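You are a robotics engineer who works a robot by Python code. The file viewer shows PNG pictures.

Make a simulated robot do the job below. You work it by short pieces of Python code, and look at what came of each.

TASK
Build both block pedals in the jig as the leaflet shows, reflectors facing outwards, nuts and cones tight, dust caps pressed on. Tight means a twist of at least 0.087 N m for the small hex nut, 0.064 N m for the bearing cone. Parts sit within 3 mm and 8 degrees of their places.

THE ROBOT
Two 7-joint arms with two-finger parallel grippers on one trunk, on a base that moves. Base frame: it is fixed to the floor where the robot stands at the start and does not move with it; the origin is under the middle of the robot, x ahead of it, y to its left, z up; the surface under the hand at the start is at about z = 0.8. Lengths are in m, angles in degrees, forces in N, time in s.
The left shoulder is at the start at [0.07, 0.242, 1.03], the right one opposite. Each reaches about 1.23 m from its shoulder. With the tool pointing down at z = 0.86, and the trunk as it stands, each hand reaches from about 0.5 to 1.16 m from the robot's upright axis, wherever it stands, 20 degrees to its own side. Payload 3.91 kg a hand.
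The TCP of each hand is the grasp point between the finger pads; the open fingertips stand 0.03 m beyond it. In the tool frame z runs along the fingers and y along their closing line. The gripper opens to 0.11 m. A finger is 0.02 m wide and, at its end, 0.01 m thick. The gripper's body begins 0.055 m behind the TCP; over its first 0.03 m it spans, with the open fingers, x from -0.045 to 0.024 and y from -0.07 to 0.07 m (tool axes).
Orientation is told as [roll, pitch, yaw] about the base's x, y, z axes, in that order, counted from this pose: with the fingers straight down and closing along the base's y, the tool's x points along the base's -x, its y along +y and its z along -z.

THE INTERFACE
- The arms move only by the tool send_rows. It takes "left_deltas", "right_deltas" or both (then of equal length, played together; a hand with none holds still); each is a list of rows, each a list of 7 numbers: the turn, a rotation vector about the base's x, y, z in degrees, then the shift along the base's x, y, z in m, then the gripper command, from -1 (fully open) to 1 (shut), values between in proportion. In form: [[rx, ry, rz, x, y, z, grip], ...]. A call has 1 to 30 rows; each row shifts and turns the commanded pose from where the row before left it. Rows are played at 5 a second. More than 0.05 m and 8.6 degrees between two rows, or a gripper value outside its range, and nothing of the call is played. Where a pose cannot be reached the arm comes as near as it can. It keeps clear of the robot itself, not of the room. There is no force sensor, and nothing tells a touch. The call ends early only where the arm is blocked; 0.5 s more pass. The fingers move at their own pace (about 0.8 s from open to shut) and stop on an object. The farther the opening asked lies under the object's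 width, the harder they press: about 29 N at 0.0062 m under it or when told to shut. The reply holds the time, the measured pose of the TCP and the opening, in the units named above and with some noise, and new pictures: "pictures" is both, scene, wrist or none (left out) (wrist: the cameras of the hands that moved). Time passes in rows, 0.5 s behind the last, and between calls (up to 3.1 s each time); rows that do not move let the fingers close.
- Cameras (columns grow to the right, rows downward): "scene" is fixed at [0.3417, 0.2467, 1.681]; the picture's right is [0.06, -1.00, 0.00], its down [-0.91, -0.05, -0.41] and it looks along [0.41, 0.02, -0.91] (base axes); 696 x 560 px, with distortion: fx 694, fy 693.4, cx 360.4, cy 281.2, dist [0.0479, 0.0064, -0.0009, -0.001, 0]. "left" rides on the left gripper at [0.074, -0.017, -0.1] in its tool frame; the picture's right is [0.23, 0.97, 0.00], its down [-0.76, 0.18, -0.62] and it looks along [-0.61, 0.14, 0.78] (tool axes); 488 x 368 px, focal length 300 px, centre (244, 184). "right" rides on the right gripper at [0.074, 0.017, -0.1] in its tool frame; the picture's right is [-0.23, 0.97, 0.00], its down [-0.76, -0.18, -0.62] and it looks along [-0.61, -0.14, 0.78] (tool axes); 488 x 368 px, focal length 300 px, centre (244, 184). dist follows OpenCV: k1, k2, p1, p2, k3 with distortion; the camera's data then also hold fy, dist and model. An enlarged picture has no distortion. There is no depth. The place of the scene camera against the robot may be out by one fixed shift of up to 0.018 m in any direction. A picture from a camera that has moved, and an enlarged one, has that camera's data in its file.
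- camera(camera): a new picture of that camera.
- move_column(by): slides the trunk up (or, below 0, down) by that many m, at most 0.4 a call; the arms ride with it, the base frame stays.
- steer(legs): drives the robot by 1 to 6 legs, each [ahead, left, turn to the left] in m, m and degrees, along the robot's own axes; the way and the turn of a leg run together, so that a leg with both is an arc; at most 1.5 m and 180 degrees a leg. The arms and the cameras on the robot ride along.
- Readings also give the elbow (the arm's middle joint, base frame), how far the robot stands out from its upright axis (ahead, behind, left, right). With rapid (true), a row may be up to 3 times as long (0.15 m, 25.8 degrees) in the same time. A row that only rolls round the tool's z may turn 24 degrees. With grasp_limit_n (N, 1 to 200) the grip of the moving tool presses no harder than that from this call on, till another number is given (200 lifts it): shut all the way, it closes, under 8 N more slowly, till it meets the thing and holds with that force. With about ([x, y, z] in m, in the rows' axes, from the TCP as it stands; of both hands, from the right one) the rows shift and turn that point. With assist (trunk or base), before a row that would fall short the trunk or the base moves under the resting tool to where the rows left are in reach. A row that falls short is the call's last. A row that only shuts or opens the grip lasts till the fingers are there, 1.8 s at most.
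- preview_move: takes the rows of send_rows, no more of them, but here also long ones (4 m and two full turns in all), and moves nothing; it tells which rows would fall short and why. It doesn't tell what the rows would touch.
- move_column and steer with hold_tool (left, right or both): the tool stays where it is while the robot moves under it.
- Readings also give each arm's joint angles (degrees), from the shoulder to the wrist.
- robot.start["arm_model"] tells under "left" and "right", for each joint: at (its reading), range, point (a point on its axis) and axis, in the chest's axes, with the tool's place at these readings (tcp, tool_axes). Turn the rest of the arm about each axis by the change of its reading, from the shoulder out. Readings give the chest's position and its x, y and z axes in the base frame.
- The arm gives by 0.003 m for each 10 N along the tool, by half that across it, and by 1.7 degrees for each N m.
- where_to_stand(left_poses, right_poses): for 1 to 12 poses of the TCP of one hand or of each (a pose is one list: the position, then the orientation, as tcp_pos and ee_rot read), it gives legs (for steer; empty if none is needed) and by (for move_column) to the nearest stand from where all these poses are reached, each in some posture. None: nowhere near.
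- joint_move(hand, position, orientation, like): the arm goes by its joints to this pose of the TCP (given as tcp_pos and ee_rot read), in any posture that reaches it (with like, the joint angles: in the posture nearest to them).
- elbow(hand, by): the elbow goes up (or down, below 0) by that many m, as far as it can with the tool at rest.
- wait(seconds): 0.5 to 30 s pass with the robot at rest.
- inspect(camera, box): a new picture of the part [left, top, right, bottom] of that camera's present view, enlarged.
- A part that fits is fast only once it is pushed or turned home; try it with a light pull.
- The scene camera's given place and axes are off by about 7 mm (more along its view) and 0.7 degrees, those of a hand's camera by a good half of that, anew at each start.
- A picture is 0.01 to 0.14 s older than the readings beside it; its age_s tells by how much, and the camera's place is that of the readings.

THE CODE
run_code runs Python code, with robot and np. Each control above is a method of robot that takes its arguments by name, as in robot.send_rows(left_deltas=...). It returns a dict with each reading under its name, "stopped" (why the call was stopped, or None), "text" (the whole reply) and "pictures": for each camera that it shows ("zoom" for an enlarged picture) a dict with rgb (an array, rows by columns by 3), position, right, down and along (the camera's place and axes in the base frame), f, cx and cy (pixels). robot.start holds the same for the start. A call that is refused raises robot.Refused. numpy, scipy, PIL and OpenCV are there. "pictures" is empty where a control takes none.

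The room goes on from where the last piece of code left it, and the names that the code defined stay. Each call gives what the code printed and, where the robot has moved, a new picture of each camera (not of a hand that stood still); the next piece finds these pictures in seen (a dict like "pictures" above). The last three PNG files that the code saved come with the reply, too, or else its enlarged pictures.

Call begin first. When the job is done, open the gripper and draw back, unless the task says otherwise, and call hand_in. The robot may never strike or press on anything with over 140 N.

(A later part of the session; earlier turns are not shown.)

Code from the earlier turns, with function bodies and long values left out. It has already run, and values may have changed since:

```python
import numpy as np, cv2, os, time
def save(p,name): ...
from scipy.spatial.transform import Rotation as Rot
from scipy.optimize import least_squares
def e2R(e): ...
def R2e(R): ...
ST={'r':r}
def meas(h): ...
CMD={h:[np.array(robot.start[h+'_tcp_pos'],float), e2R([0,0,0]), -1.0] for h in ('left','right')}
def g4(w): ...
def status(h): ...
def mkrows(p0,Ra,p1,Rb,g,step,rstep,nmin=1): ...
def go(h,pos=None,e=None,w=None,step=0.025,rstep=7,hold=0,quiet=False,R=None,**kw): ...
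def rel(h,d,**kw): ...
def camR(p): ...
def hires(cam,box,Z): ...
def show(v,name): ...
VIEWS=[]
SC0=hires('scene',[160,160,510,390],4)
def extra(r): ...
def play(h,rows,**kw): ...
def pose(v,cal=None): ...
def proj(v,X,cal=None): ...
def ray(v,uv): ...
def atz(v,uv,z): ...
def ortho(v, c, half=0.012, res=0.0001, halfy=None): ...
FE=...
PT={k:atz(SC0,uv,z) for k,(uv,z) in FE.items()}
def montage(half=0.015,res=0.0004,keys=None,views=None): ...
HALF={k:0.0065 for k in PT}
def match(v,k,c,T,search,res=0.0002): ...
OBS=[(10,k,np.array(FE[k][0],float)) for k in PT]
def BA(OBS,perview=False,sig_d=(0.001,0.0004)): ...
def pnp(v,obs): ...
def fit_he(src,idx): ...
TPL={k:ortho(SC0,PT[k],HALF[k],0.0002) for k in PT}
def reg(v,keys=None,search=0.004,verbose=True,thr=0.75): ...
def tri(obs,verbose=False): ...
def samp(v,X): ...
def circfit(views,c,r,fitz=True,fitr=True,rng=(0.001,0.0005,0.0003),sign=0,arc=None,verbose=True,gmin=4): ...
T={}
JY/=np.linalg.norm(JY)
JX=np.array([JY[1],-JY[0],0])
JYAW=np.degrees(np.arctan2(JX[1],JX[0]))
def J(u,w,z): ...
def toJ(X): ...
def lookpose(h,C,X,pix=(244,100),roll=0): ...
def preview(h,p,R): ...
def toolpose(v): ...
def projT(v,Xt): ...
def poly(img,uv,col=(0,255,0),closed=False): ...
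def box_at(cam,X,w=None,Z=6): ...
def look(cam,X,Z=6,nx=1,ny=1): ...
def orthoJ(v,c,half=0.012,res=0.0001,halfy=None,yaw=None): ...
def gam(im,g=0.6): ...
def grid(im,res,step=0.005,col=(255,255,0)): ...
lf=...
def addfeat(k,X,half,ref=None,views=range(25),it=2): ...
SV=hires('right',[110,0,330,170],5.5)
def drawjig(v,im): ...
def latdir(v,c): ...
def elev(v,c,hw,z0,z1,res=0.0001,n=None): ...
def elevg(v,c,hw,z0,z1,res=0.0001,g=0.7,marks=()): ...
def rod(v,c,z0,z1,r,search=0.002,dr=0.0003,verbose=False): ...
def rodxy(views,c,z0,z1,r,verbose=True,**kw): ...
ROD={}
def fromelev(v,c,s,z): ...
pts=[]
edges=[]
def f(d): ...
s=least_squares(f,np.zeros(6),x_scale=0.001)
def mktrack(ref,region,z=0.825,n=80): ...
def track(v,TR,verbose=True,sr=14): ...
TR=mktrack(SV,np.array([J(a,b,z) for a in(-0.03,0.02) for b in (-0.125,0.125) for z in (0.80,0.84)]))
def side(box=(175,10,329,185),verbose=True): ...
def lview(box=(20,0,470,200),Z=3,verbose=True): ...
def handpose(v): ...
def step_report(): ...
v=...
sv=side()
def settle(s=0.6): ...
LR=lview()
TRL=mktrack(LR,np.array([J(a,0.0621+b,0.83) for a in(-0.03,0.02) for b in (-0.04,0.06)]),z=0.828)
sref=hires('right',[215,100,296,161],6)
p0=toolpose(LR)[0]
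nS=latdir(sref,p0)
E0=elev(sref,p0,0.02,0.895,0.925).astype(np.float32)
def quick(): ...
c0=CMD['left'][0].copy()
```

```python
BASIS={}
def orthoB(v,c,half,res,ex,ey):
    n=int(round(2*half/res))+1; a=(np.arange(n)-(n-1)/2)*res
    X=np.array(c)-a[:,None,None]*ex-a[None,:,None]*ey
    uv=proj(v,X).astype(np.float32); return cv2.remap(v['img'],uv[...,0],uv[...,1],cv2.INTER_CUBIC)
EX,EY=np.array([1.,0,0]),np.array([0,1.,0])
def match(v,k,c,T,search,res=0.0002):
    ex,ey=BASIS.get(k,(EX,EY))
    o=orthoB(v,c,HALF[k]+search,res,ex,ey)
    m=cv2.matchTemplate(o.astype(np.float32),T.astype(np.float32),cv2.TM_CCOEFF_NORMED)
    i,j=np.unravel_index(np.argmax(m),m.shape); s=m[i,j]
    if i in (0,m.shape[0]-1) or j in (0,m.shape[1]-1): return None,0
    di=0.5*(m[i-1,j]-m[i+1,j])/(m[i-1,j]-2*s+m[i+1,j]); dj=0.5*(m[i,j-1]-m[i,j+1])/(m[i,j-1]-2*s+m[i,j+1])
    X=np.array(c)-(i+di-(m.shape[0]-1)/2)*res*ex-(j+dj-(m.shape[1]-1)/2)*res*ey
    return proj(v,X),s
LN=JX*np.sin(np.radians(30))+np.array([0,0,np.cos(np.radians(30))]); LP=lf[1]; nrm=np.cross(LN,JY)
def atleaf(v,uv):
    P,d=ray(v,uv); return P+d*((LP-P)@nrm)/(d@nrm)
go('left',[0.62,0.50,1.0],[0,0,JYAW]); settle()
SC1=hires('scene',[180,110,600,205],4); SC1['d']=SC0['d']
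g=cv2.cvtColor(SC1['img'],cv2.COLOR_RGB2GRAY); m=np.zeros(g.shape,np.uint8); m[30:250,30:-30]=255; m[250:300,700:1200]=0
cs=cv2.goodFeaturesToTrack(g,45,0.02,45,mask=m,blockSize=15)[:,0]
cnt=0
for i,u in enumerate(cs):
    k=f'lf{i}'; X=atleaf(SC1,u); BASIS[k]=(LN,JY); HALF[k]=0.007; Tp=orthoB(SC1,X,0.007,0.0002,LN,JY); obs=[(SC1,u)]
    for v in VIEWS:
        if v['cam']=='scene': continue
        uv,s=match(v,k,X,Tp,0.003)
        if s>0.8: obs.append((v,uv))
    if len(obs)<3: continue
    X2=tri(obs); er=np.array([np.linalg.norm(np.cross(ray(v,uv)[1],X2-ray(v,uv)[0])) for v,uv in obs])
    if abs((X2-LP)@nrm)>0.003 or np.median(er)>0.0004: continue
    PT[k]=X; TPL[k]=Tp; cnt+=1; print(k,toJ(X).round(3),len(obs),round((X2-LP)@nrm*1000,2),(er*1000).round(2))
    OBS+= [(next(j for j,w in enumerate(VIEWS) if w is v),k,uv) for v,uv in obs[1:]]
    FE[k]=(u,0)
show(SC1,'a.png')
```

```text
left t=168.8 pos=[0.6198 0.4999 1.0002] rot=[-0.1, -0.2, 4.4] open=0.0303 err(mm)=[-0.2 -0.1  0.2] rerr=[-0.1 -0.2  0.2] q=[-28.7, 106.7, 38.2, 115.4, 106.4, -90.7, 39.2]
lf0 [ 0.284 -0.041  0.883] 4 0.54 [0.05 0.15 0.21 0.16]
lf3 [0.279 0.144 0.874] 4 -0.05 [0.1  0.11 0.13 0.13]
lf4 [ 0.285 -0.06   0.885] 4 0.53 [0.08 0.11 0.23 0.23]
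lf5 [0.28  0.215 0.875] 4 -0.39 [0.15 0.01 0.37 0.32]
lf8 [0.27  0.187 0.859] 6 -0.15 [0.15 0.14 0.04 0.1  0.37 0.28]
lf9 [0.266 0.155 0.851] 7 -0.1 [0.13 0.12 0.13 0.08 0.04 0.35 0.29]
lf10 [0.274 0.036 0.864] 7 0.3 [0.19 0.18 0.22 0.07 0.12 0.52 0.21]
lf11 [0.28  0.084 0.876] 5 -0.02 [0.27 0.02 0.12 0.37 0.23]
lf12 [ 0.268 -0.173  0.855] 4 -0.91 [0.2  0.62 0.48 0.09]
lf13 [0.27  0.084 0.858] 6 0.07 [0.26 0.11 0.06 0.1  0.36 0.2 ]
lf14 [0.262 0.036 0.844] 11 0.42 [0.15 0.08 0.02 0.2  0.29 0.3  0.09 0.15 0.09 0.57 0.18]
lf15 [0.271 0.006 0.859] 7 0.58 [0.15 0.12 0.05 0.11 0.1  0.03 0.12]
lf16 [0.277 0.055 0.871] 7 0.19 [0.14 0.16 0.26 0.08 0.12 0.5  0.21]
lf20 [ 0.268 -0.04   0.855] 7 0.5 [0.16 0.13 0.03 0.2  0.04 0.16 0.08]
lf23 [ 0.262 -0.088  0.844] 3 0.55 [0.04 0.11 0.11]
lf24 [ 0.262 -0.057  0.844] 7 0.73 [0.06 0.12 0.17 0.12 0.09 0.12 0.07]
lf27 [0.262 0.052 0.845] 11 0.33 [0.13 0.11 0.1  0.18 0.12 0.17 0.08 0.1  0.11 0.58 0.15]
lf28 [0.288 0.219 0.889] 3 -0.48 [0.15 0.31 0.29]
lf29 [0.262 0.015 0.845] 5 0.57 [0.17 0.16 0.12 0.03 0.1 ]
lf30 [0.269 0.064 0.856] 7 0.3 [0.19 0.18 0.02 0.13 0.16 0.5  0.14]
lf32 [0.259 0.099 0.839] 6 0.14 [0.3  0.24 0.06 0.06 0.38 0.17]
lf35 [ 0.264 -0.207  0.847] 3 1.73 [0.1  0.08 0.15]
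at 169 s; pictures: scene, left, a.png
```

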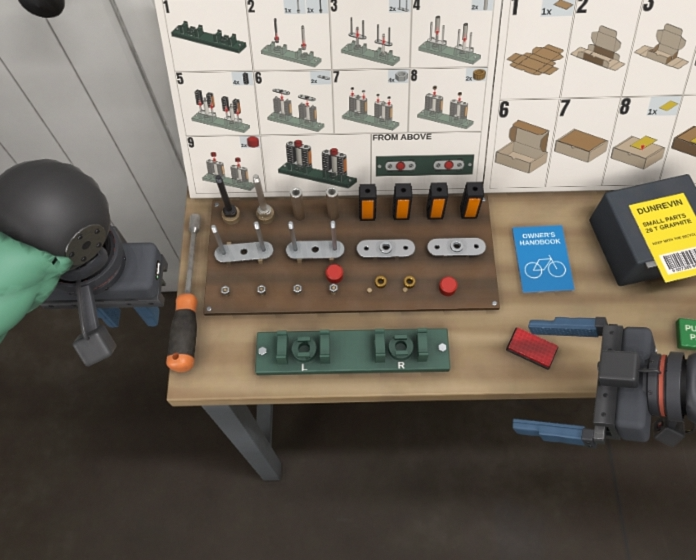

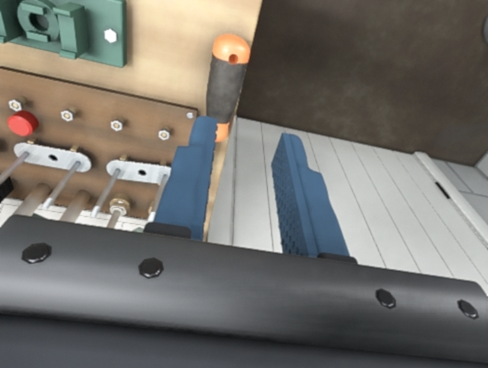

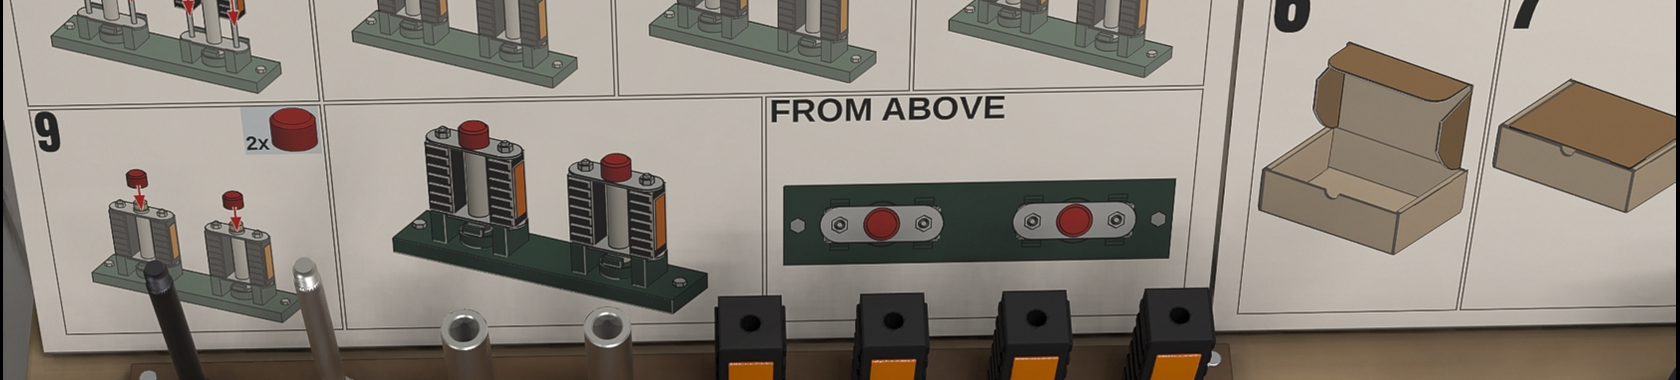

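```python
for k in list(PT):
    if k.startswith('lf'):
        PT[k]=tri([(SC1,FE[k][0])]+[(i,uv) for i,kk,uv in OBS if kk==k and i not in (23,24)])
for k in ('lf12','lf35'): del PT[k]
def fix(target,tol=0.0007,n=4,box=(20,0,470,200),Z=2.3,ztol=None,verbose=True):
    """servo the left TCP (true position, by camera) on target"""
    target=np.array(target,float)
    for i in range(n+1):
        settle(0.6); v=lview(box,Z,False); p,R=toolpose(v); e=target-p
        if verbose: print('  fix err mm',(e*1000).round(2),'feat',len(v.get('obs',[])),'rot',R2e(R).round(2))
        if (np.linalg.norm(e[:2])<tol and abs(e[2])<(ztol or 1.5*tol)) or i==n: return v
        if np.linalg.norm(e)>0.008: raise RuntimeError('large error')
        rel('left',e*0.85,quiet=True)
OFF=np.zeros(3)
YAW=JYAW-0.2
go('left',[0.76,0.45,0.99],[0,0.1,YAW],w=0.03)
tgt=np.array([0.8403,0.4522,0.955])
go('left',tgt); v=fix(tgt,0.001)
rel('left',[0,0,-0.065],step=0.01); tgt[2]=0.89; v=fix(tgt)
show(v,'a.png')
```

```text
left t=171.1 pos=[0.7601 0.4498 0.9884] rot=[-0.1, 0.2, 3.9] open=0.0303 err(mm)=[ 0.1 -0.2 -1.6] rerr=[-0.1  0.1 -0.1] q=[-41.9, 124.4, 41.3, 99.8, 113.6, -80.0, 35.0]
left t=172.5 pos=[0.8395 0.4521 0.9545] rot=[-0.1, 0.1, 3.9] open=0.0303 err(mm)=[-0.8 -0.1 -0.5] rerr=[-0.1 -0.  -0.1] q=[-50.6, 130.7, 43.2, 88.5, 115.4, -76.7, 29.9]
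  fix err mm [-1.41 -0.48  0.41] feat 11 rot [-0.02  0.06  3.91]
  fix err mm [ 0.32 -0.34 -0.56] feat 11 rot [-0.02  0.08  3.9 ]
left t=176.2 pos=[0.8386 0.4525 0.8893] rot=[-0.2, 0.1, 3.9] open=0.0303 err(mm)=[-0.5  0.7 -1. ] rerr=[-0.2 -0.  -0.1] q=[-54.5, 130.2, 42.3, 90.0, 113.0, -72.0, 31.1]
  fix err mm [ 0.89 -0.65  1.5 ] feat 2 rot [-0.04  0.1   3.93]
  fix err mm [-0.45  0.42  0.69] feat 2 rot [-0.05  0.1   3.86]
at 178 s; pictures: scene, left, a.png
```

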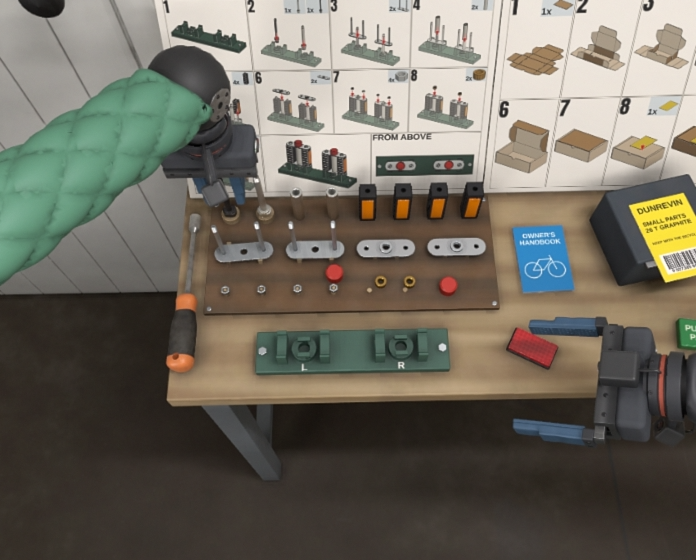

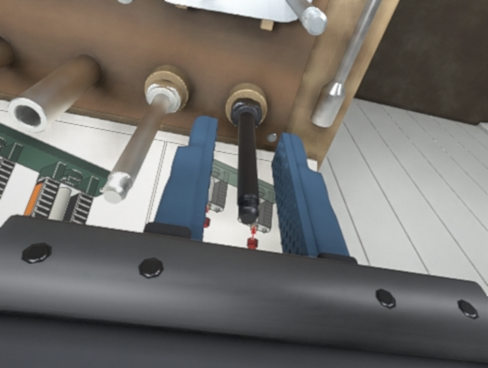

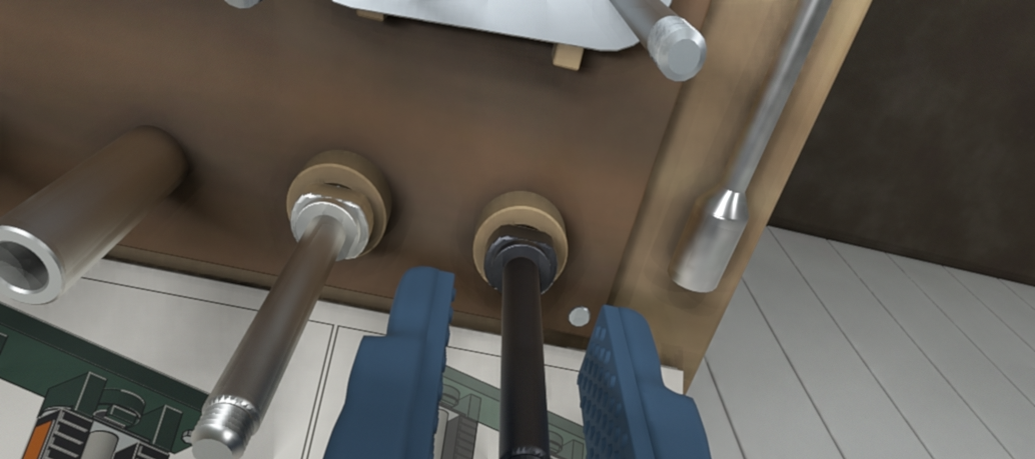

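```python
def grip(w,hold=4,h='left',**kw):
    go(h,w=w,hold=hold,quiet=True,**kw); print('opening',ST['r'][h+'_opening'])
grip(0.014); grip(0.0,hold=5,grasp_limit_n=7); grip(0.0,hold=3,grasp_limit_n=200)
settle(); GV=lview(Z=2.3); print(toolpose(GV)[0]); show(GV,'a.png')
rel('left',[0,0,0.02],step=0.004); rel('left',[0,0,0.035],step=0.012)
# spindle's foot is now ~0.862: rise above the studs before crossing the board
rel('left',[0,0,0.06],step=0.02)
go('left',J(0,0.0621,1.0),step=0.02)
go('left',J(0,0.0621,0.94),step=0.012); settle()
lv=lview(); sv=side()
c=J(0.0001,0.0621,0.85)
show(np.hstack([elevg(sv,c,0.025,0.82,0.93,0.00012),elevg(lv,c,0.025,0.82,0.93,0.00012)]),'b.png'); print(toolpose(lv)[0],c)
```

```text
opening 0.0139
opening 0.0079
opening 0.0079
reg 1 d [ 0.01 -0.02  0.02] [1.7 1.6 0.4] res 0.011
[0.8406 0.4515 0.8899]
left t=184.1 pos=[0.8392 0.4499 0.9122] rot=[0.0, 0.3, 3.9] open=0.0079 err(mm)=[-0.7 -1.3  0.6] rerr=[-0.   0.2 -0.1] q=[-53.0, 130.5, 42.5, 89.7, 113.9, -73.7, 30.8]
left t=185.7 pos=[0.8397 0.4513 0.9457] rot=[0.0, 0.3, 3.9] open=0.0079 err(mm)=[-0.2  0.1 -0.9] rerr=[-0.   0.2 -0.1] q=[-50.9, 130.8, 43.0, 89.0, 115.2, -76.2, 30.3]
left t=186.7 pos=[0.8394 0.4488 1.0036] rot=[0.0, 0.3, 3.9] open=0.0079 err(mm)=[-0.5 -2.4 -3. ] rerr=[-0.   0.2 -0.1] q=[-47.6, 131.6, 43.7, 87.3, 117.4, -80.4, 29.4]
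left t=189.6 pos=[0.6438 0.3282 1.0001] rot=[0.1, 0.2, 4.0] open=0.0079 err(mm)=[-0.1 -3.5  0.1] rerr=[0.1 0.1 0. ] q=[-36.1, 124.3, 42.9, 119.0, 114.4, -78.3, 52.7]
left t=191.0 pos=[0.6427 0.332  0.9393] rot=[0.0, 0.4, 3.8] open=0.0079 err(mm)=[-1.2  0.3 -0.7] rerr=[-0.   0.3 -0.2] q=[-39.9, 123.8, 40.6, 120.8, 109.9, -73.7, 54.1]
reg 10 d [-0.06 -0.02  0.02] [-0.1  0.8  0.3] res 0.045
track 62 [0.01 0.01 0.02] [-0.02  0.34 -0.06] res px 0.21
[0.6431 0.332  0.9389] [0.644  0.3317 0.85  ]
at 192 s; pictures: scene, left, a.png, b.png
```

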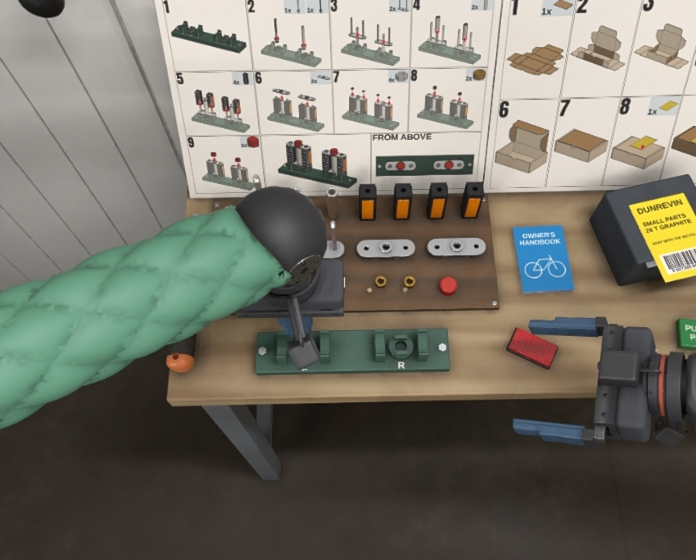

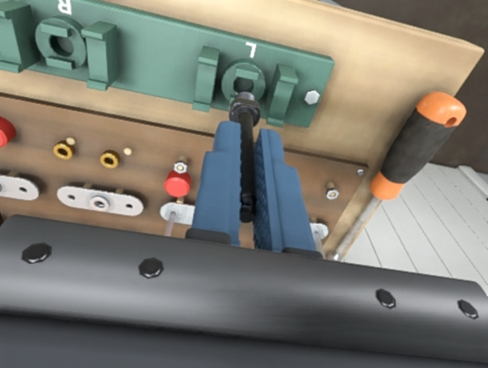

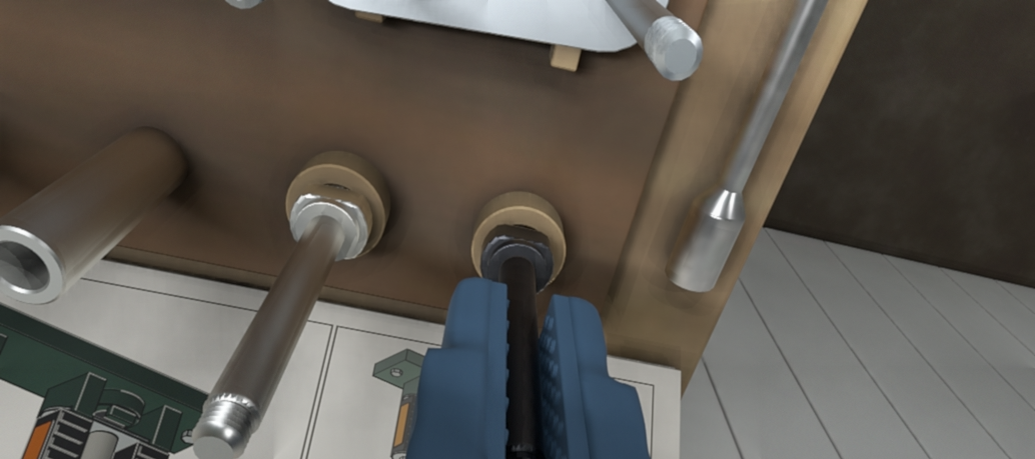

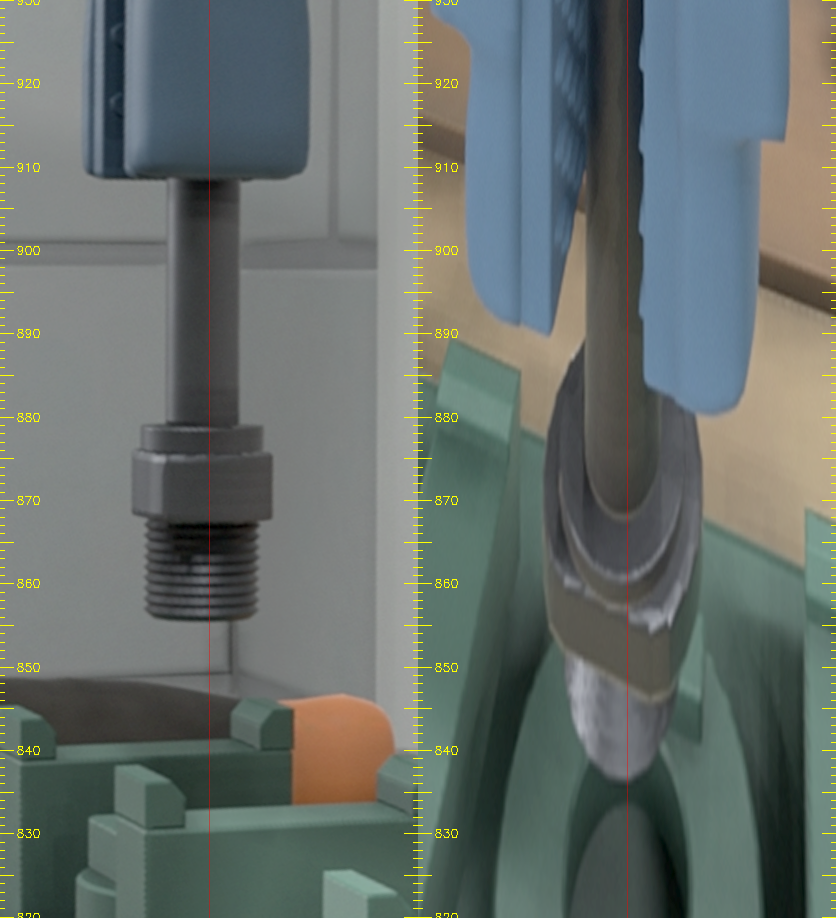

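```python
tp,tR=toolpose(lv)
x=rodxy([sv,lv],c,0.881,0.886,0.0044); print('in hand',(x-tp)[:2]*1000)
rod(sv,c,0.857,0.866,0.0069,verbose=True); rod(sv,c,0.895,0.905,0.0044,verbose=True)
z6=look('left',[0.6431,0.332,0.872]); z6['d']=lv['d']
show(grid(gam(orthoJ(z6,[x[0],x[1],0.868],0.014,0.00005)),0.00005,0.0025),'a.png')
def spin_meas(c,verbose=True):
    settle(0.6); lv=lview(Z=2.3,verbose=False); sv=side(verbose=False); tp,tR=toolpose(lv)
    zc=tp[2]-0.0555
    x=rodxy([sv,lv],c,zc-0.003,zc+0.003,0.0044,verbose=False)
    e=c-x; e[2]=0
    if verbose: print('tcp',tp.round(4),'foot z %.4f'%(tp[2]-0.0827),'rod err',(e[:2]*1000).round(2),'tcp err',((c-tp)[:2]*1000).round(2),'rot',R2e(tR).round(2),'cmd z %.4f'%CMD['left'][0][2])
    return e,tp,lv,sv
rel('left',[0.0009,-0.0004,-0.0225],step=0.005)
for i in range(6):
    e,tp,lv,sv=spin_meas(c)
    if np.linalg.norm(e)<0.00035: break
    rel('left',e*0.8,quiet=True)
show(np.hstack([elevg(sv,c,0.025,0.81,0.90,0.00012),elevg(lv,c,0.025,0.81,0.90,0.00012)]),'b.png')
```

```text
rodxy [0.6434 0.3322] J [-0.52 62.7 ] res [0. 0.] d [8.85, 8.55] sc [0.61, 0.62]
in hand [0.3072 0.2225]
rod right off -0.85 d 13.20 score 0.73
rod right off -0.53 d 8.45 score 0.53
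left t=192.9 pos=[0.6452 0.3301 0.9166] rot=[0.1, 0.4, 3.9] open=0.0079 err(mm)=[ 0.4 -1.2 -0.9] rerr=[ 0.1  0.3 -0.1] q=[-41.5, 124.3, 39.8, 121.0, 108.4, -71.6, 54.7]
tcp [0.6449 0.3306 0.9164] foot z 0.8337 rod err [-1.09  1.03] tcp err [-0.85  1.09] rot [0.06 0.32 3.92] cmd z 0.9175
tcp [0.6439 0.3324 0.9165] foot z 0.8338 rod err [-0.11 -0.77] tcp err [ 0.15 -0.68] rot [0.05 0.33 3.94] cmd z 0.9175
tcp [0.644  0.3312 0.9165] foot z 0.8338 rod err [-0.32  0.4 ] tcp err [0.03 0.51] rot [0.02 0.3  3.93] cmd z 0.9175
tcp [0.6432 0.3319 0.9166] foot z 0.8339 rod err [ 0.58 -0.37] tcp err [ 0.81 -0.22] rot [0.02 0.37 3.94] cmd z 0.9175
tcp [0.6442 0.3317 0.9166] foot z 0.8339 rod err [-0.51 -0.09] tcp err [-0.18  0.01] rot [0.04 0.3  3.94] cmd z 0.9175
tcp [0.6434 0.3314 0.9167] foot z 0.8340 rod err [0.35 0.17] tcp err [0.6  0.29] rot [0.05 0.32 3.94] cmd z 0.9175
at 199 s; pictures: scene, left, a.png, b.png
```

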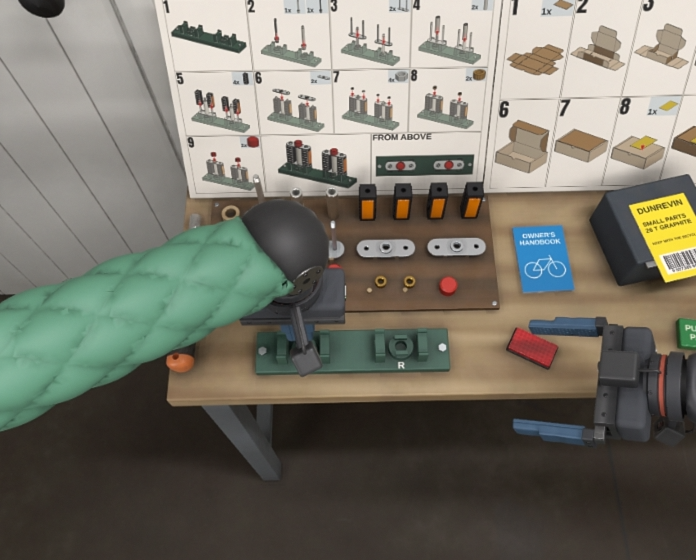

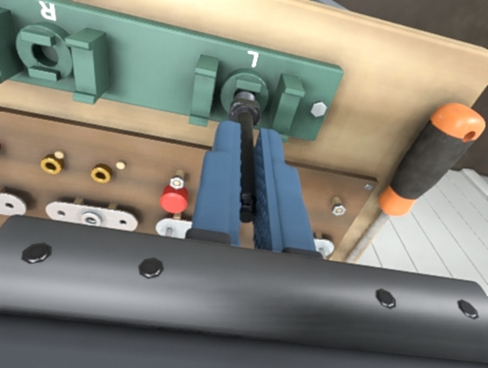

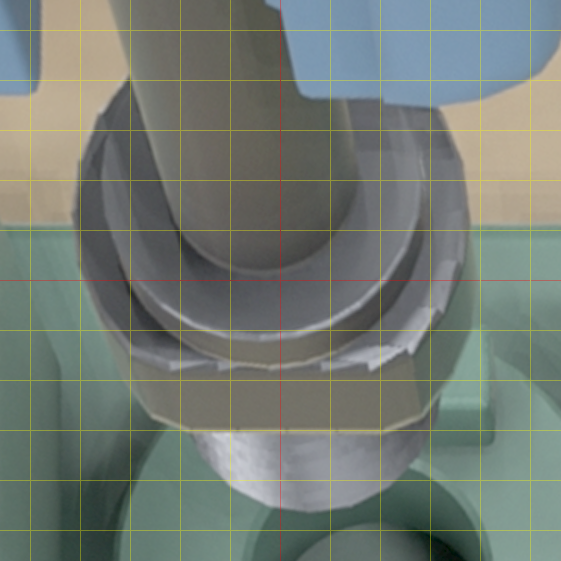

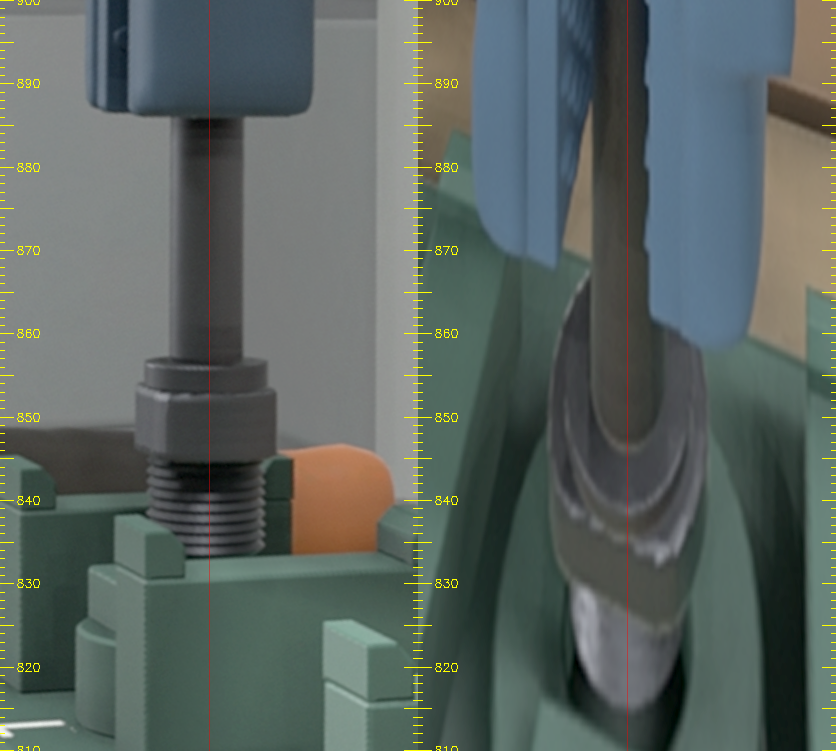

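```python
rel('left',[0.0001,0,-0.0068],step=0.002,quiet=True)
for i in range(5):
    e,tp,lv,sv=spin_meas(c)
    if np.linalg.norm(e)<0.00042: break
    rel('left',e*0.5,quiet=True)
z_off=CMD['left'][0][2]-tp[2]
for dz in (0.004,0.0035,0.003,0.003):
    rel('left',[0,0,-dz],step=0.001,quiet=True); e,tp,lv,sv=spin_meas(c)
    lag=tp[2]+z_off-CMD['left'][0][2]; print('lag %.1f'%(lag*1000))
    if lag>0.0015: break
show(np.hstack([elevg(sv,c,0.025,0.81,0.90,0.00012),elevg(lv,c,0.025,0.81,0.90,0.00012)]),'b.png')
```

```text
tcp [0.6438 0.3293 0.9104] foot z 0.8277 rod err [-0.05  2.05] tcp err [0.25 2.35] rot [0.07 0.33 3.95] cmd z 0.9107
tcp [0.6447 0.3312 0.9094] foot z 0.8267 rod err [-0.99  0.38] tcp err [-0.72  0.5 ] rot [0.06 0.32 3.95] cmd z 0.9107
tcp [0.6438 0.332  0.9094] foot z 0.8267 rod err [-0.07 -0.39] tcp err [ 0.23 -0.31] rot [0.03 0.31 3.94] cmd z 0.9107
tcp [0.6434 0.3321 0.9061] foot z 0.8234 rod err [ 0.23 -0.45] tcp err [ 0.58 -0.44] rot [-0.03  0.23  3.94] cmd z 0.9067
lag 0.6
tcp [0.6431 0.3322 0.9029] foot z 0.8202 rod err [ 0.32 -0.37] tcp err [ 0.92 -0.51] rot [-0.09  0.01  3.96] cmd z 0.9032
lag 1.0
tcp [0.6437 0.3319 0.8998] foot z 0.8171 rod err [ 0.11 -0.17] tcp err [ 0.27 -0.25] rot [-0.    0.37  3.95] cmd z 0.9002
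lag 0.9
tcp [0.6433 0.332  0.8966] foot z 0.8139 rod err [ 0.27 -0.36] tcp err [ 0.7  -0.36] rot [0.05 0.11 3.98] cmd z 0.8972
lag 0.7
at 209 s; pictures: scene, left, b.png
```

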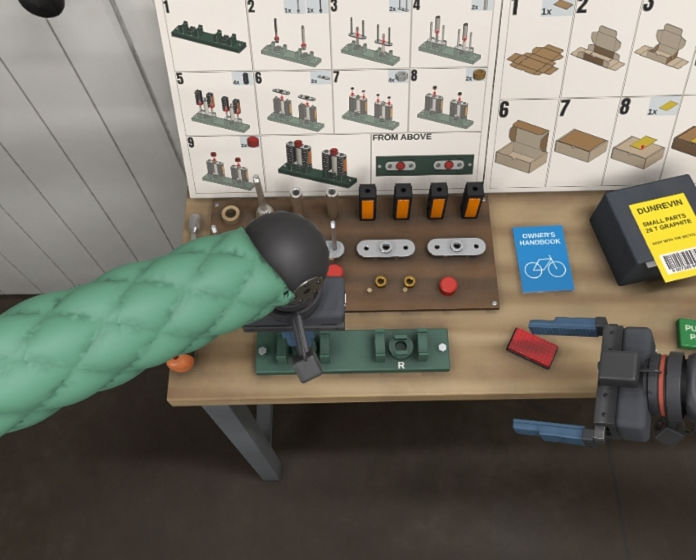

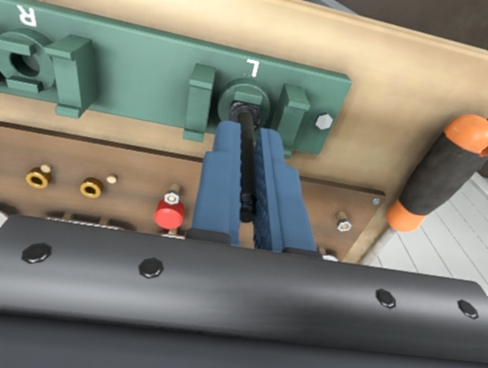

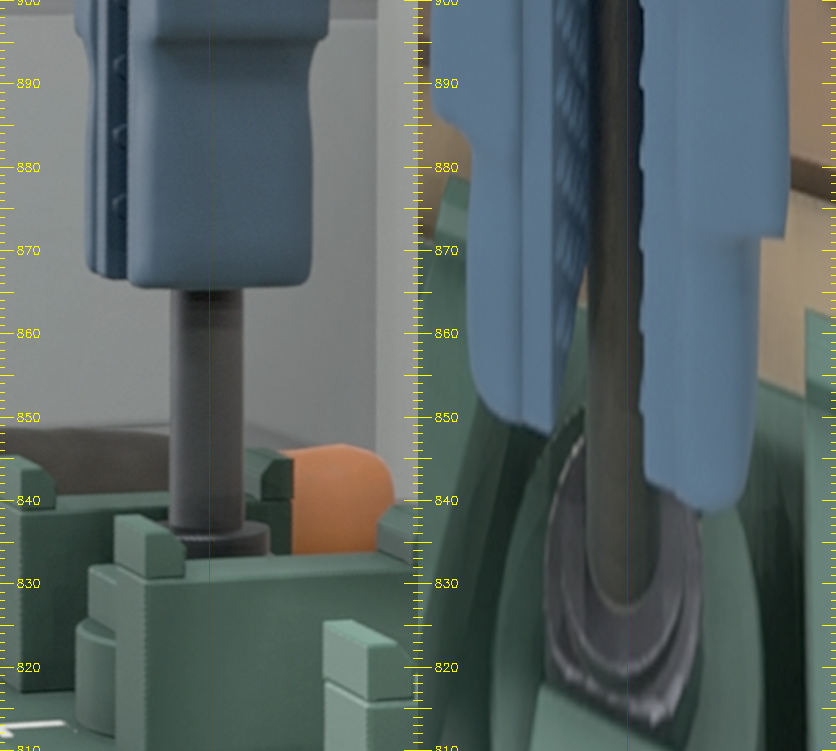

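```python
rel('left',[0.0002,-0.0002,-0.002],step=0.001,quiet=True); e,tp,lv,sv=spin_meas(c)
grip(0.013,hold=3); grip(0.03,hold=3)
rel('left',[0,0,0.09],step=0.012); settle()
sv=side(); lv=lview()
for zz in ((0.845,0.855),(0.895,0.905)): rodxy([sv,lv],c,*zz,0.0044)
show(np.hstack([elevg(sv,c,0.025,0.81,0.93,0.00012),elevg(lv,c,0.025,0.81,0.93,0.00012)]),'b.png')
```

```text
tcp [0.6436 0.3317 0.8964] foot z 0.8137 rod err [ 0.22 -0.17] tcp err [ 0.41 -0.06] rot [0.14 0.29 3.98] cmd z 0.8952
opening 0.0133
opening 0.0303
left t=215.1 pos=[0.6434 0.3303 0.9831] rot=[0.0, 0.0, 3.9] open=0.0303 err(mm)=[-0.3 -2.3 -2.1] rerr=[ 0.  -0.1 -0.1] q=[-36.9, 124.0, 41.9, 119.6, 112.9, -76.7, 53.0]
track 61 [ 0.01 -0.    0.03] [-0.09  0.25  0.02] res px 0.19
reg 12 d [ 0.03  0.01 -0.06] [ 0.5  0.9 -2. ] res 0.029
rodxy [0.6439 0.3318] J [ 0.02 62.26] res [0. 0.] d [8.75, 9.05] sc [0.73, 0.7]
rodxy [0.6442 0.3319] J [ 0.34 62.26] res [-0.  0.] d [8.45, 8.8] sc [0.53, 1.08]
at 216 s; pictures: scene, left, b.png
```

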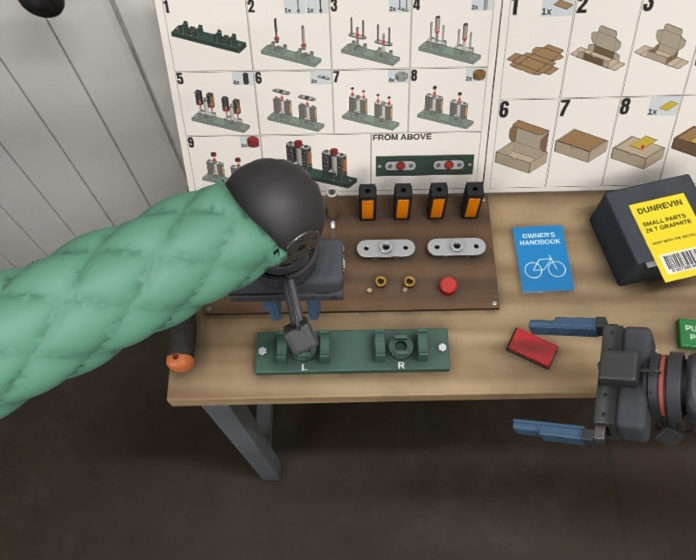

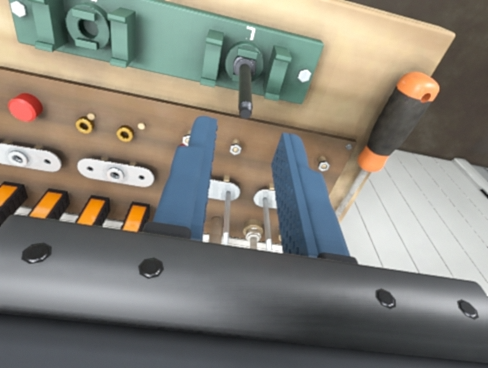

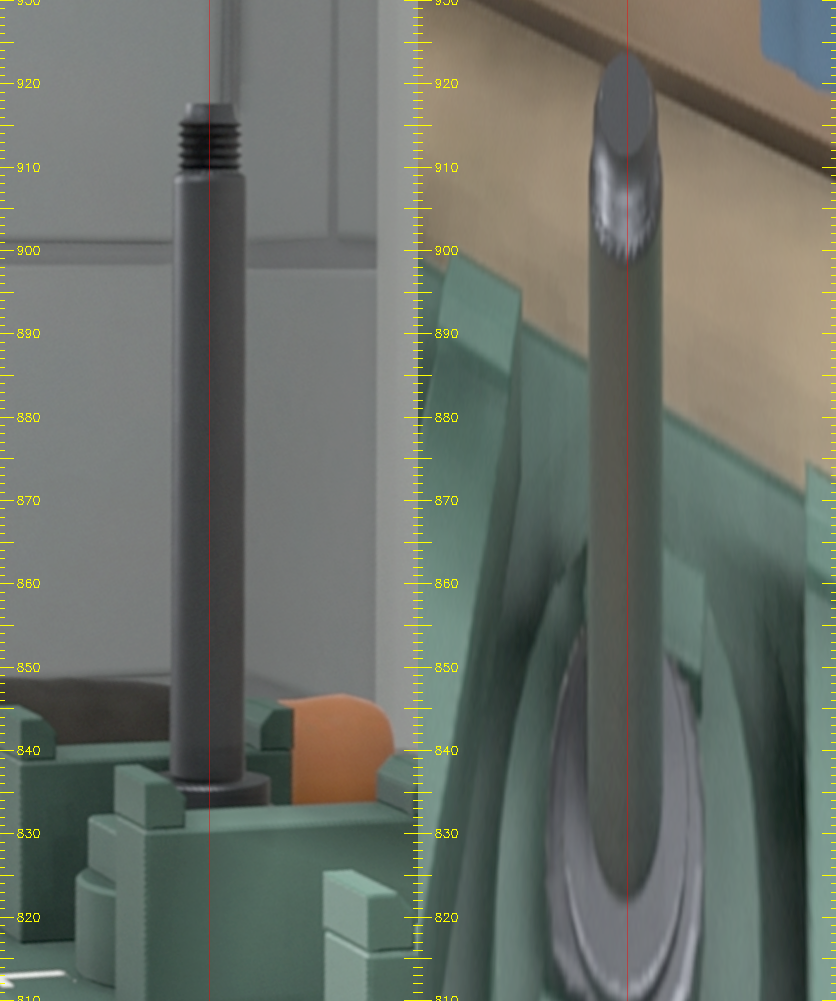

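```python
def fix(target,tol=0.0007,n=4,box=(20,0,470,200),Z=2.3,ztol=None,verbose=True,gain=0.65):
    target=np.array(target,float)
    for i in range(n+1):
        settle(0.6); v=lview(box,Z,False); p,R=toolpose(v); e=target-p
        if verbose: print('  fix err mm',(e*1000).round(2),'feat',len(v.get('obs',[])),'rot',R2e(R).round(2))
        if (np.linalg.norm(e[:2])<tol and abs(e[2])<(ztol or 1.5*tol)) or i==n: return v
        if np.linalg.norm(e)>0.008: raise RuntimeError('large error')
        rel('left',e*gain,quiet=True)
go('left',[0.76,0.39,0.99],[0,0,YAW+0.1],quiet=True)
tgt=np.array([0.8437,0.4042,0.955])
go('left',tgt); v=fix(tgt,0.0015)
rel('left',[0,0,-0.065],step=0.01); tgt[2]=0.89; v=fix(tgt)
grip(0.014); grip(0.0,hold=5,grasp_limit_n=7); grip(0.0,hold=3,grasp_limit_n=200)
settle(); GV=lview(Z=2.3); print(toolpose(GV)[0]); show(GV,'a.png')
rel('left',[0,0,0.02],step=0.004); rel('left',[0,0,0.035],step=0.012); rel('left',[0,0,0.07],step=0.02)
go('left',J(0.06,-0.0621,1.015),step=0.02); go('left',J(0,-0.0621,1.015),step=0.02)
go('left',J(0,-0.0621,0.94),step=0.012); settle()
lv=lview(); sv=side()
c=J(0.0001,-0.0621,0.85); tp,tR=toolpose(lv)
x=rodxy([sv,lv],c,0.881,0.886,0.0044,search=0.004); print('in hand',(x-tp)[:2]*1000,tp,R2e(tR))
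z6=look('left',[x[0],x[1],0.872]); z6['d']=lv['d']
show(np.hstack([elevg(sv,c,0.025,0.82,0.93,0.00012),elevg(lv,c,0.025,0.82,0.93,0.00012),cv2.resize(grid(gam(orthoJ(z6,[x[0],x[1],0.868],0.014,0.00005)),0.00005,0.0025),(918,918))]),'b.png')
```

```text
left t=218.7 pos=[0.8422 0.4024 0.9519] rot=[0.0, 0.1, 3.9] open=0.0303 err(mm)=[-1.5 -1.8 -3.1] rerr=[-0.   0.1 -0.2] q=[-51.4, 133.5, 44.5, 90.2, 115.9, -75.5, 34.0]
  fix err mm [-0.61  1.    2.87] feat 8 rot [ 0.1  -0.03  3.82]
  fix err mm [-0.71  1.    0.62] feat 8 rot [0.08 0.04 3.84]
left t=222.1 pos=[0.8428 0.4027 0.8892] rot=[0.0, 0.0, 3.9] open=0.0303 err(mm)=[-0.5 -2.1 -2.7] rerr=[ 0.  -0.  -0.2] q=[-54.9, 133.5, 42.9, 91.2, 113.9, -70.6, 34.8]
  fix err mm [-0.76  0.05  1.15] feat 4 rot [ 0.06 -0.13  3.9 ]
  fix err mm [-0.22  0.31  0.25] feat 4 rot [0.06 0.07 3.88]
opening 0.0142
opening 0.0084
opening 0.0084
reg 4 d [ 0.07  0.01 -0.01] [ 1.   0.4 -0.9] res 0.12
[0.8443 0.4042 0.8897]
left t=229.9 pos=[0.8419 0.4034 0.91  ] rot=[-0.3, 0.1, 4.0] open=0.0084 err(mm)=[-0.9 -1.5 -2.6] rerr=[-0.3  0.1 -0.1] q=[-53.6, 133.5, 43.2, 90.9, 114.9, -72.2, 34.3]
left t=230.9 pos=[0.8418 0.4037 0.9442] rot=[-0.3, 0.1, 4.0] open=0.0084 err(mm)=[-1.  -1.2 -3.4] rerr=[-0.3  0.1 -0.1] q=[-51.5, 133.6, 43.7, 90.4, 116.2, -74.6, 33.8]
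left t=232.2 pos=[0.8428 0.4031 1.016 ] rot=[-0.3, 0.1, 4.0] open=0.0084 err(mm)=[-0.  -1.8 -1.6] rerr=[-0.3  0.1 -0.1] q=[-48.2, 134.1, 45.6, 88.2, 118.3, -80.1, 32.7]
left t=235.5 pos=[0.7141 0.2111 1.0132] rot=[-0.2, 0.1, 4.0] open=0.0084 err(mm)=[ 1.3 -1.1 -1.8] rerr=[-0.2  0.1 -0.1] q=[-42.9, 139.3, 48.6, 109.9, 120.4, -73.7, 56.0]
left t=236.6 pos=[0.6558 0.2057 1.0171] rot=[-0.2, 0.0, 4.0] open=0.0084 err(mm)=[ 2.8 -2.1  2.1] rerr=[-0.2 -0.  -0.1] q=[-39.6, 136.9, 48.4, 117.6, 120.0, -73.0, 60.6]
left t=238.4 pos=[0.652  0.2063 0.9399] rot=[-0.2, 0.1, 4.0] open=0.0084 err(mm)=[-1.  -1.5 -0.1] rerr=[-0.2  0.1 -0.1] q=[-43.9, 137.2, 45.2, 120.4, 114.4, -66.9, 63.4]
reg 5 d [-0.01  0.01 -0.06] [ 0.1 -0.2 -0. ] res 0.026
track 58 [ 0.05 -0.02 -0.02] [-0.07 -0.38  0.34] res px 0.26
rodxy [0.6536 0.2073] J [  0.61 -62.67] res [-0. -0.] d [8.6, 9.35] sc [0.7, 0.71]
in hand [ 0.4135 -0.0082] [0.6532 0.2073 0.9402] [-0.0813  0.1195  3.9522]
at 239 s; pictures: scene, left, a.png, b.png
```

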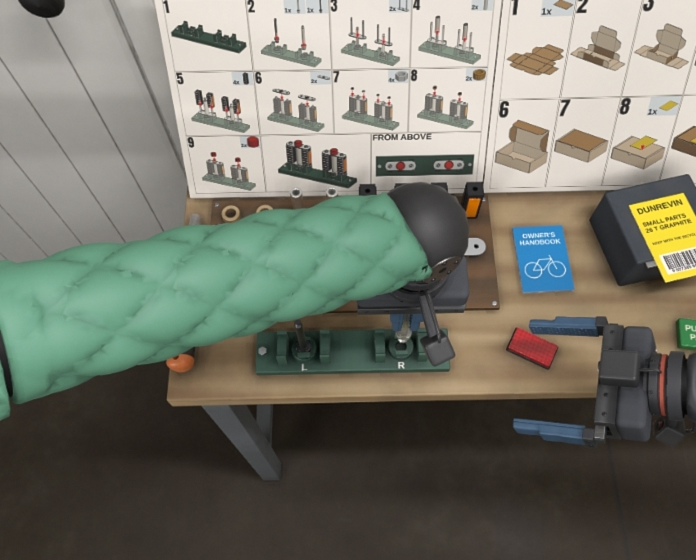

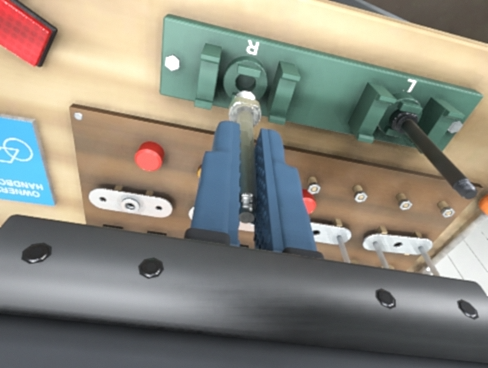

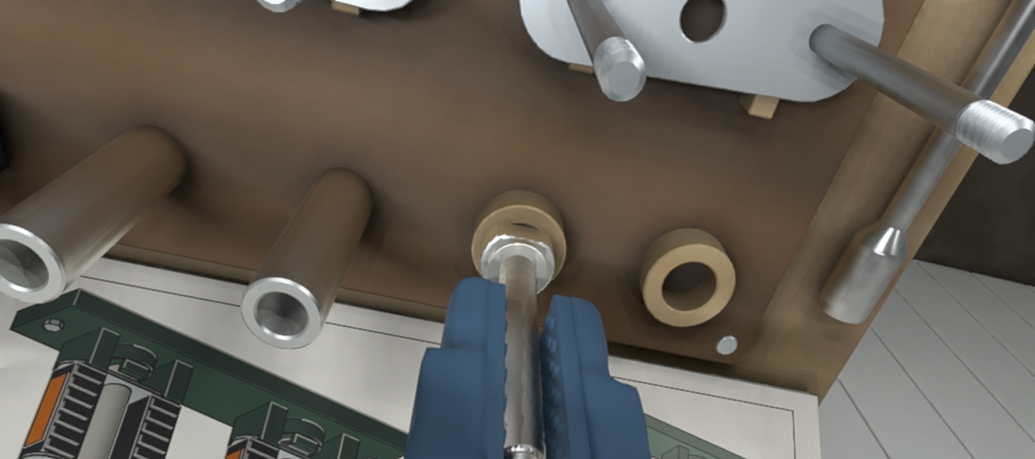

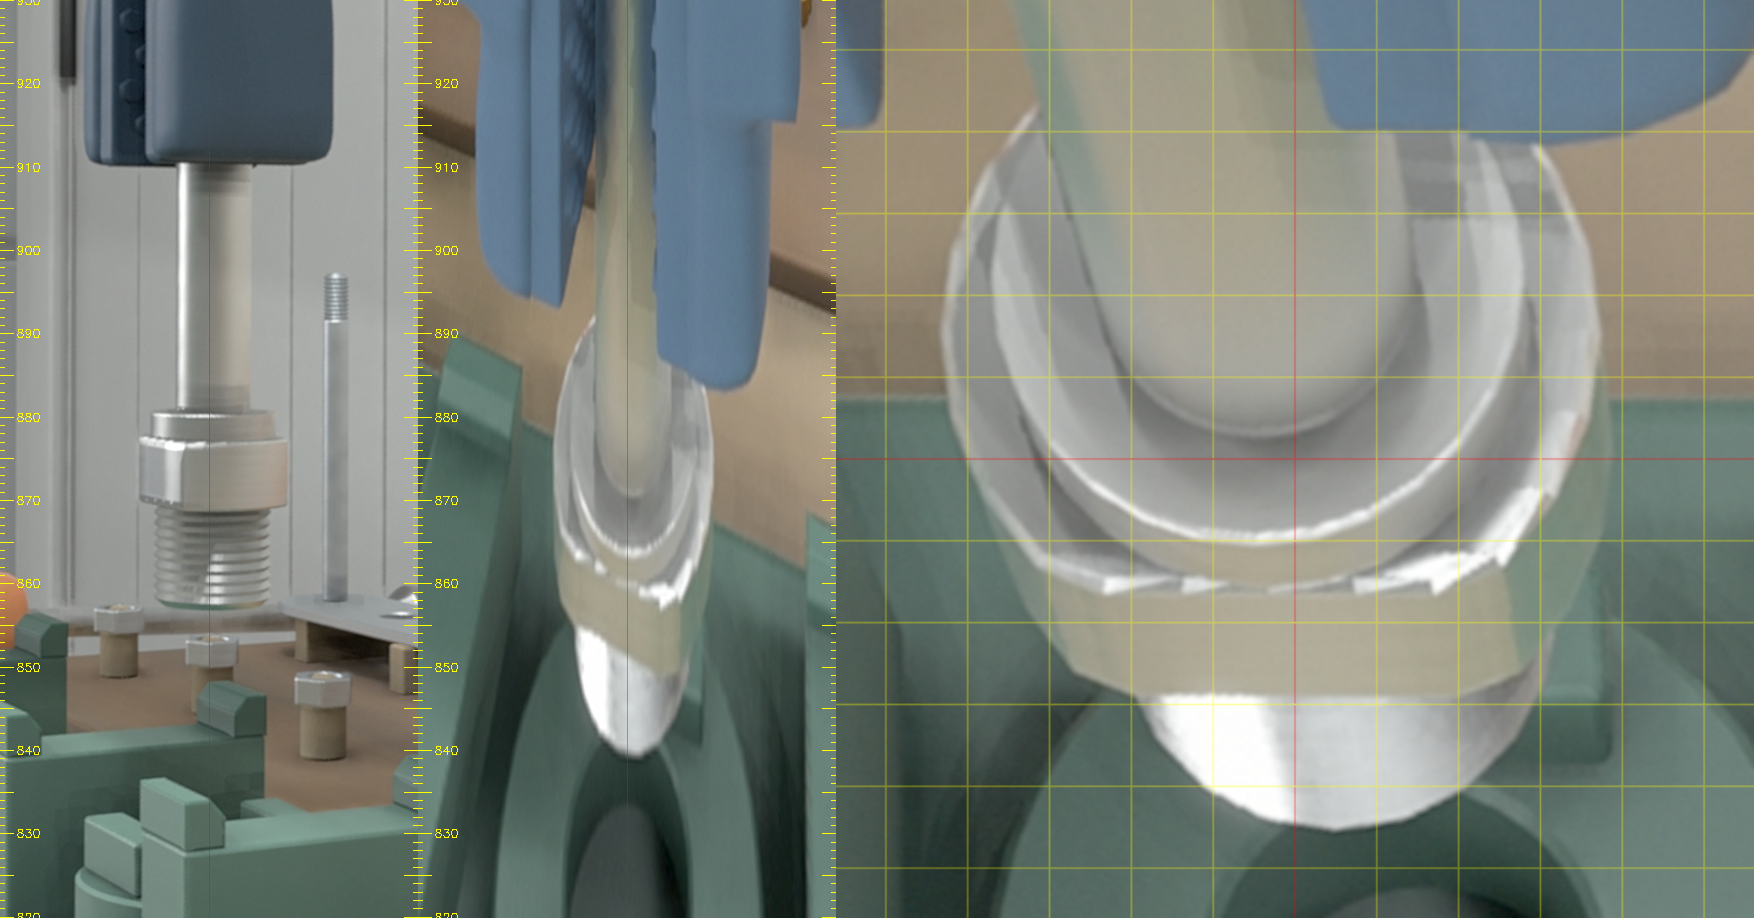

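```python
def where(off,box=(20,0,470,200),Z=2.3):
    """true place of a point fixed in the hand (tool axes)"""
    settle(0.5); v=lview(box,Z,False); p,R=toolpose(v); ST['lv']=v
    return p+R@np.array(off),R,len(v.get('obs',[]))
def align(off,c,tol=0.0004,n=7,gain=0.5,z=None,ztol=0.0008):
    for i in range(n+1):
        x,R,k=where(off); e=np.array(c)-x; e[2]=0 if z is None else z-x[2]
        print('  align err',(e*1000).round(2),'z %.4f'%x[2],'rot',R2e(R).round(2),'feat',k)
        if (np.linalg.norm(e[:2])<tol and abs(e[2])<ztol) or i==n: return x,np.linalg.norm(e[:2])<tol*1.3
        if np.linalg.norm(e)>0.008: raise RuntimeError('large error')
        g=gain if np.linalg.norm(e)<0.002 else 0.7
        rel('left',e*g,quiet=True)
def descend(off,c,steps,maxlag=0.0016,corr=0.0,step=0.001):
    x,R,k=where(off); zo=CMD['left'][0][2]-x[2]
    for dz in steps:
        e=np.array(c)-x; e[2]=0
        rel('left',np.array([0,0,-dz])+e*corr,step=step,quiet=True); x,R,k=where(off); lag=x[2]+zo-CMD['left'][0][2]
        print('  down z %.4f lag %.1f err'%(x[2],lag*1000),((np.array(c)-x)[:2]*1000).round(2),'rot',R2e(R).round(2),'feat',k)
        if lag>maxlag: return x,False
    return x,True
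off=np.array([-0.0002,0,0.0827])
rel('left',[0,0.0003,-0.0235],step=0.005,quiet=True)
x,ok=align(off,c,0.0006)
rel('left',[0,0,0.8272-x[2]],step=0.0015,quiet=True)
x,ok=align(off,c,0.0004)
assert ok
x,ok=descend(off,c,[0.004,0.0035,0.003,0.003])
sv=side(); lv=ST['lv']
show(np.hstack([elevg(sv,c,0.025,0.81,0.90,0.00012),elevg(lv,c,0.025,0.81,0.90,0.00012)]),'b.png')
```

```text
align err [-0.47  0.66  0.  ] z 0.8328 rot [-0.13  0.14  3.92] feat 4
  align err [-0.46  0.62  0.  ] z 0.8328 rot [-0.13  0.14  3.93] feat 4
  align err [-0.51  0.49  0.  ] z 0.8321 rot [-0.12  0.1   3.93] feat 4
  align err [0.03 0.31 0.  ] z 0.8326 rot [-0.13  0.11  3.94] feat 4
  align err [-0.21 -0.4   0.  ] z 0.8274 rot [-0.1   0.11  3.93] feat 4
  align err [0.57 0.3  0.  ] z 0.8272 rot [-0.13  0.16  3.93] feat 4
  align err [0.59 0.28 0.  ] z 0.8272 rot [-0.13  0.16  3.94] feat 4
  align err [-0.06 -0.    0.  ] z 0.8262 rot [-0.13  0.17  3.93] feat 4
  down z 0.8223 lag 0.1 err [-0.72 -0.16] rot [-0.09  0.18  3.93] feat 4
  down z 0.8192 lag 0.5 err [0.01 0.14] rot [-0.12  0.1   3.95] feat 4
  down z 0.8163 lag 0.6 err [-0.53  0.59] rot [0.12 0.18 3.95] feat 4
  down z 0.8136 lag 0.9 err [-0.6   0.14] rot [-0.09  0.12  3.94] feat 4
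track 47 [ 0.05 -0.03 -0.02] [-0.14 -0.46  0.33] res px 0.31
at 255 s; pictures: scene, left, b.png
```

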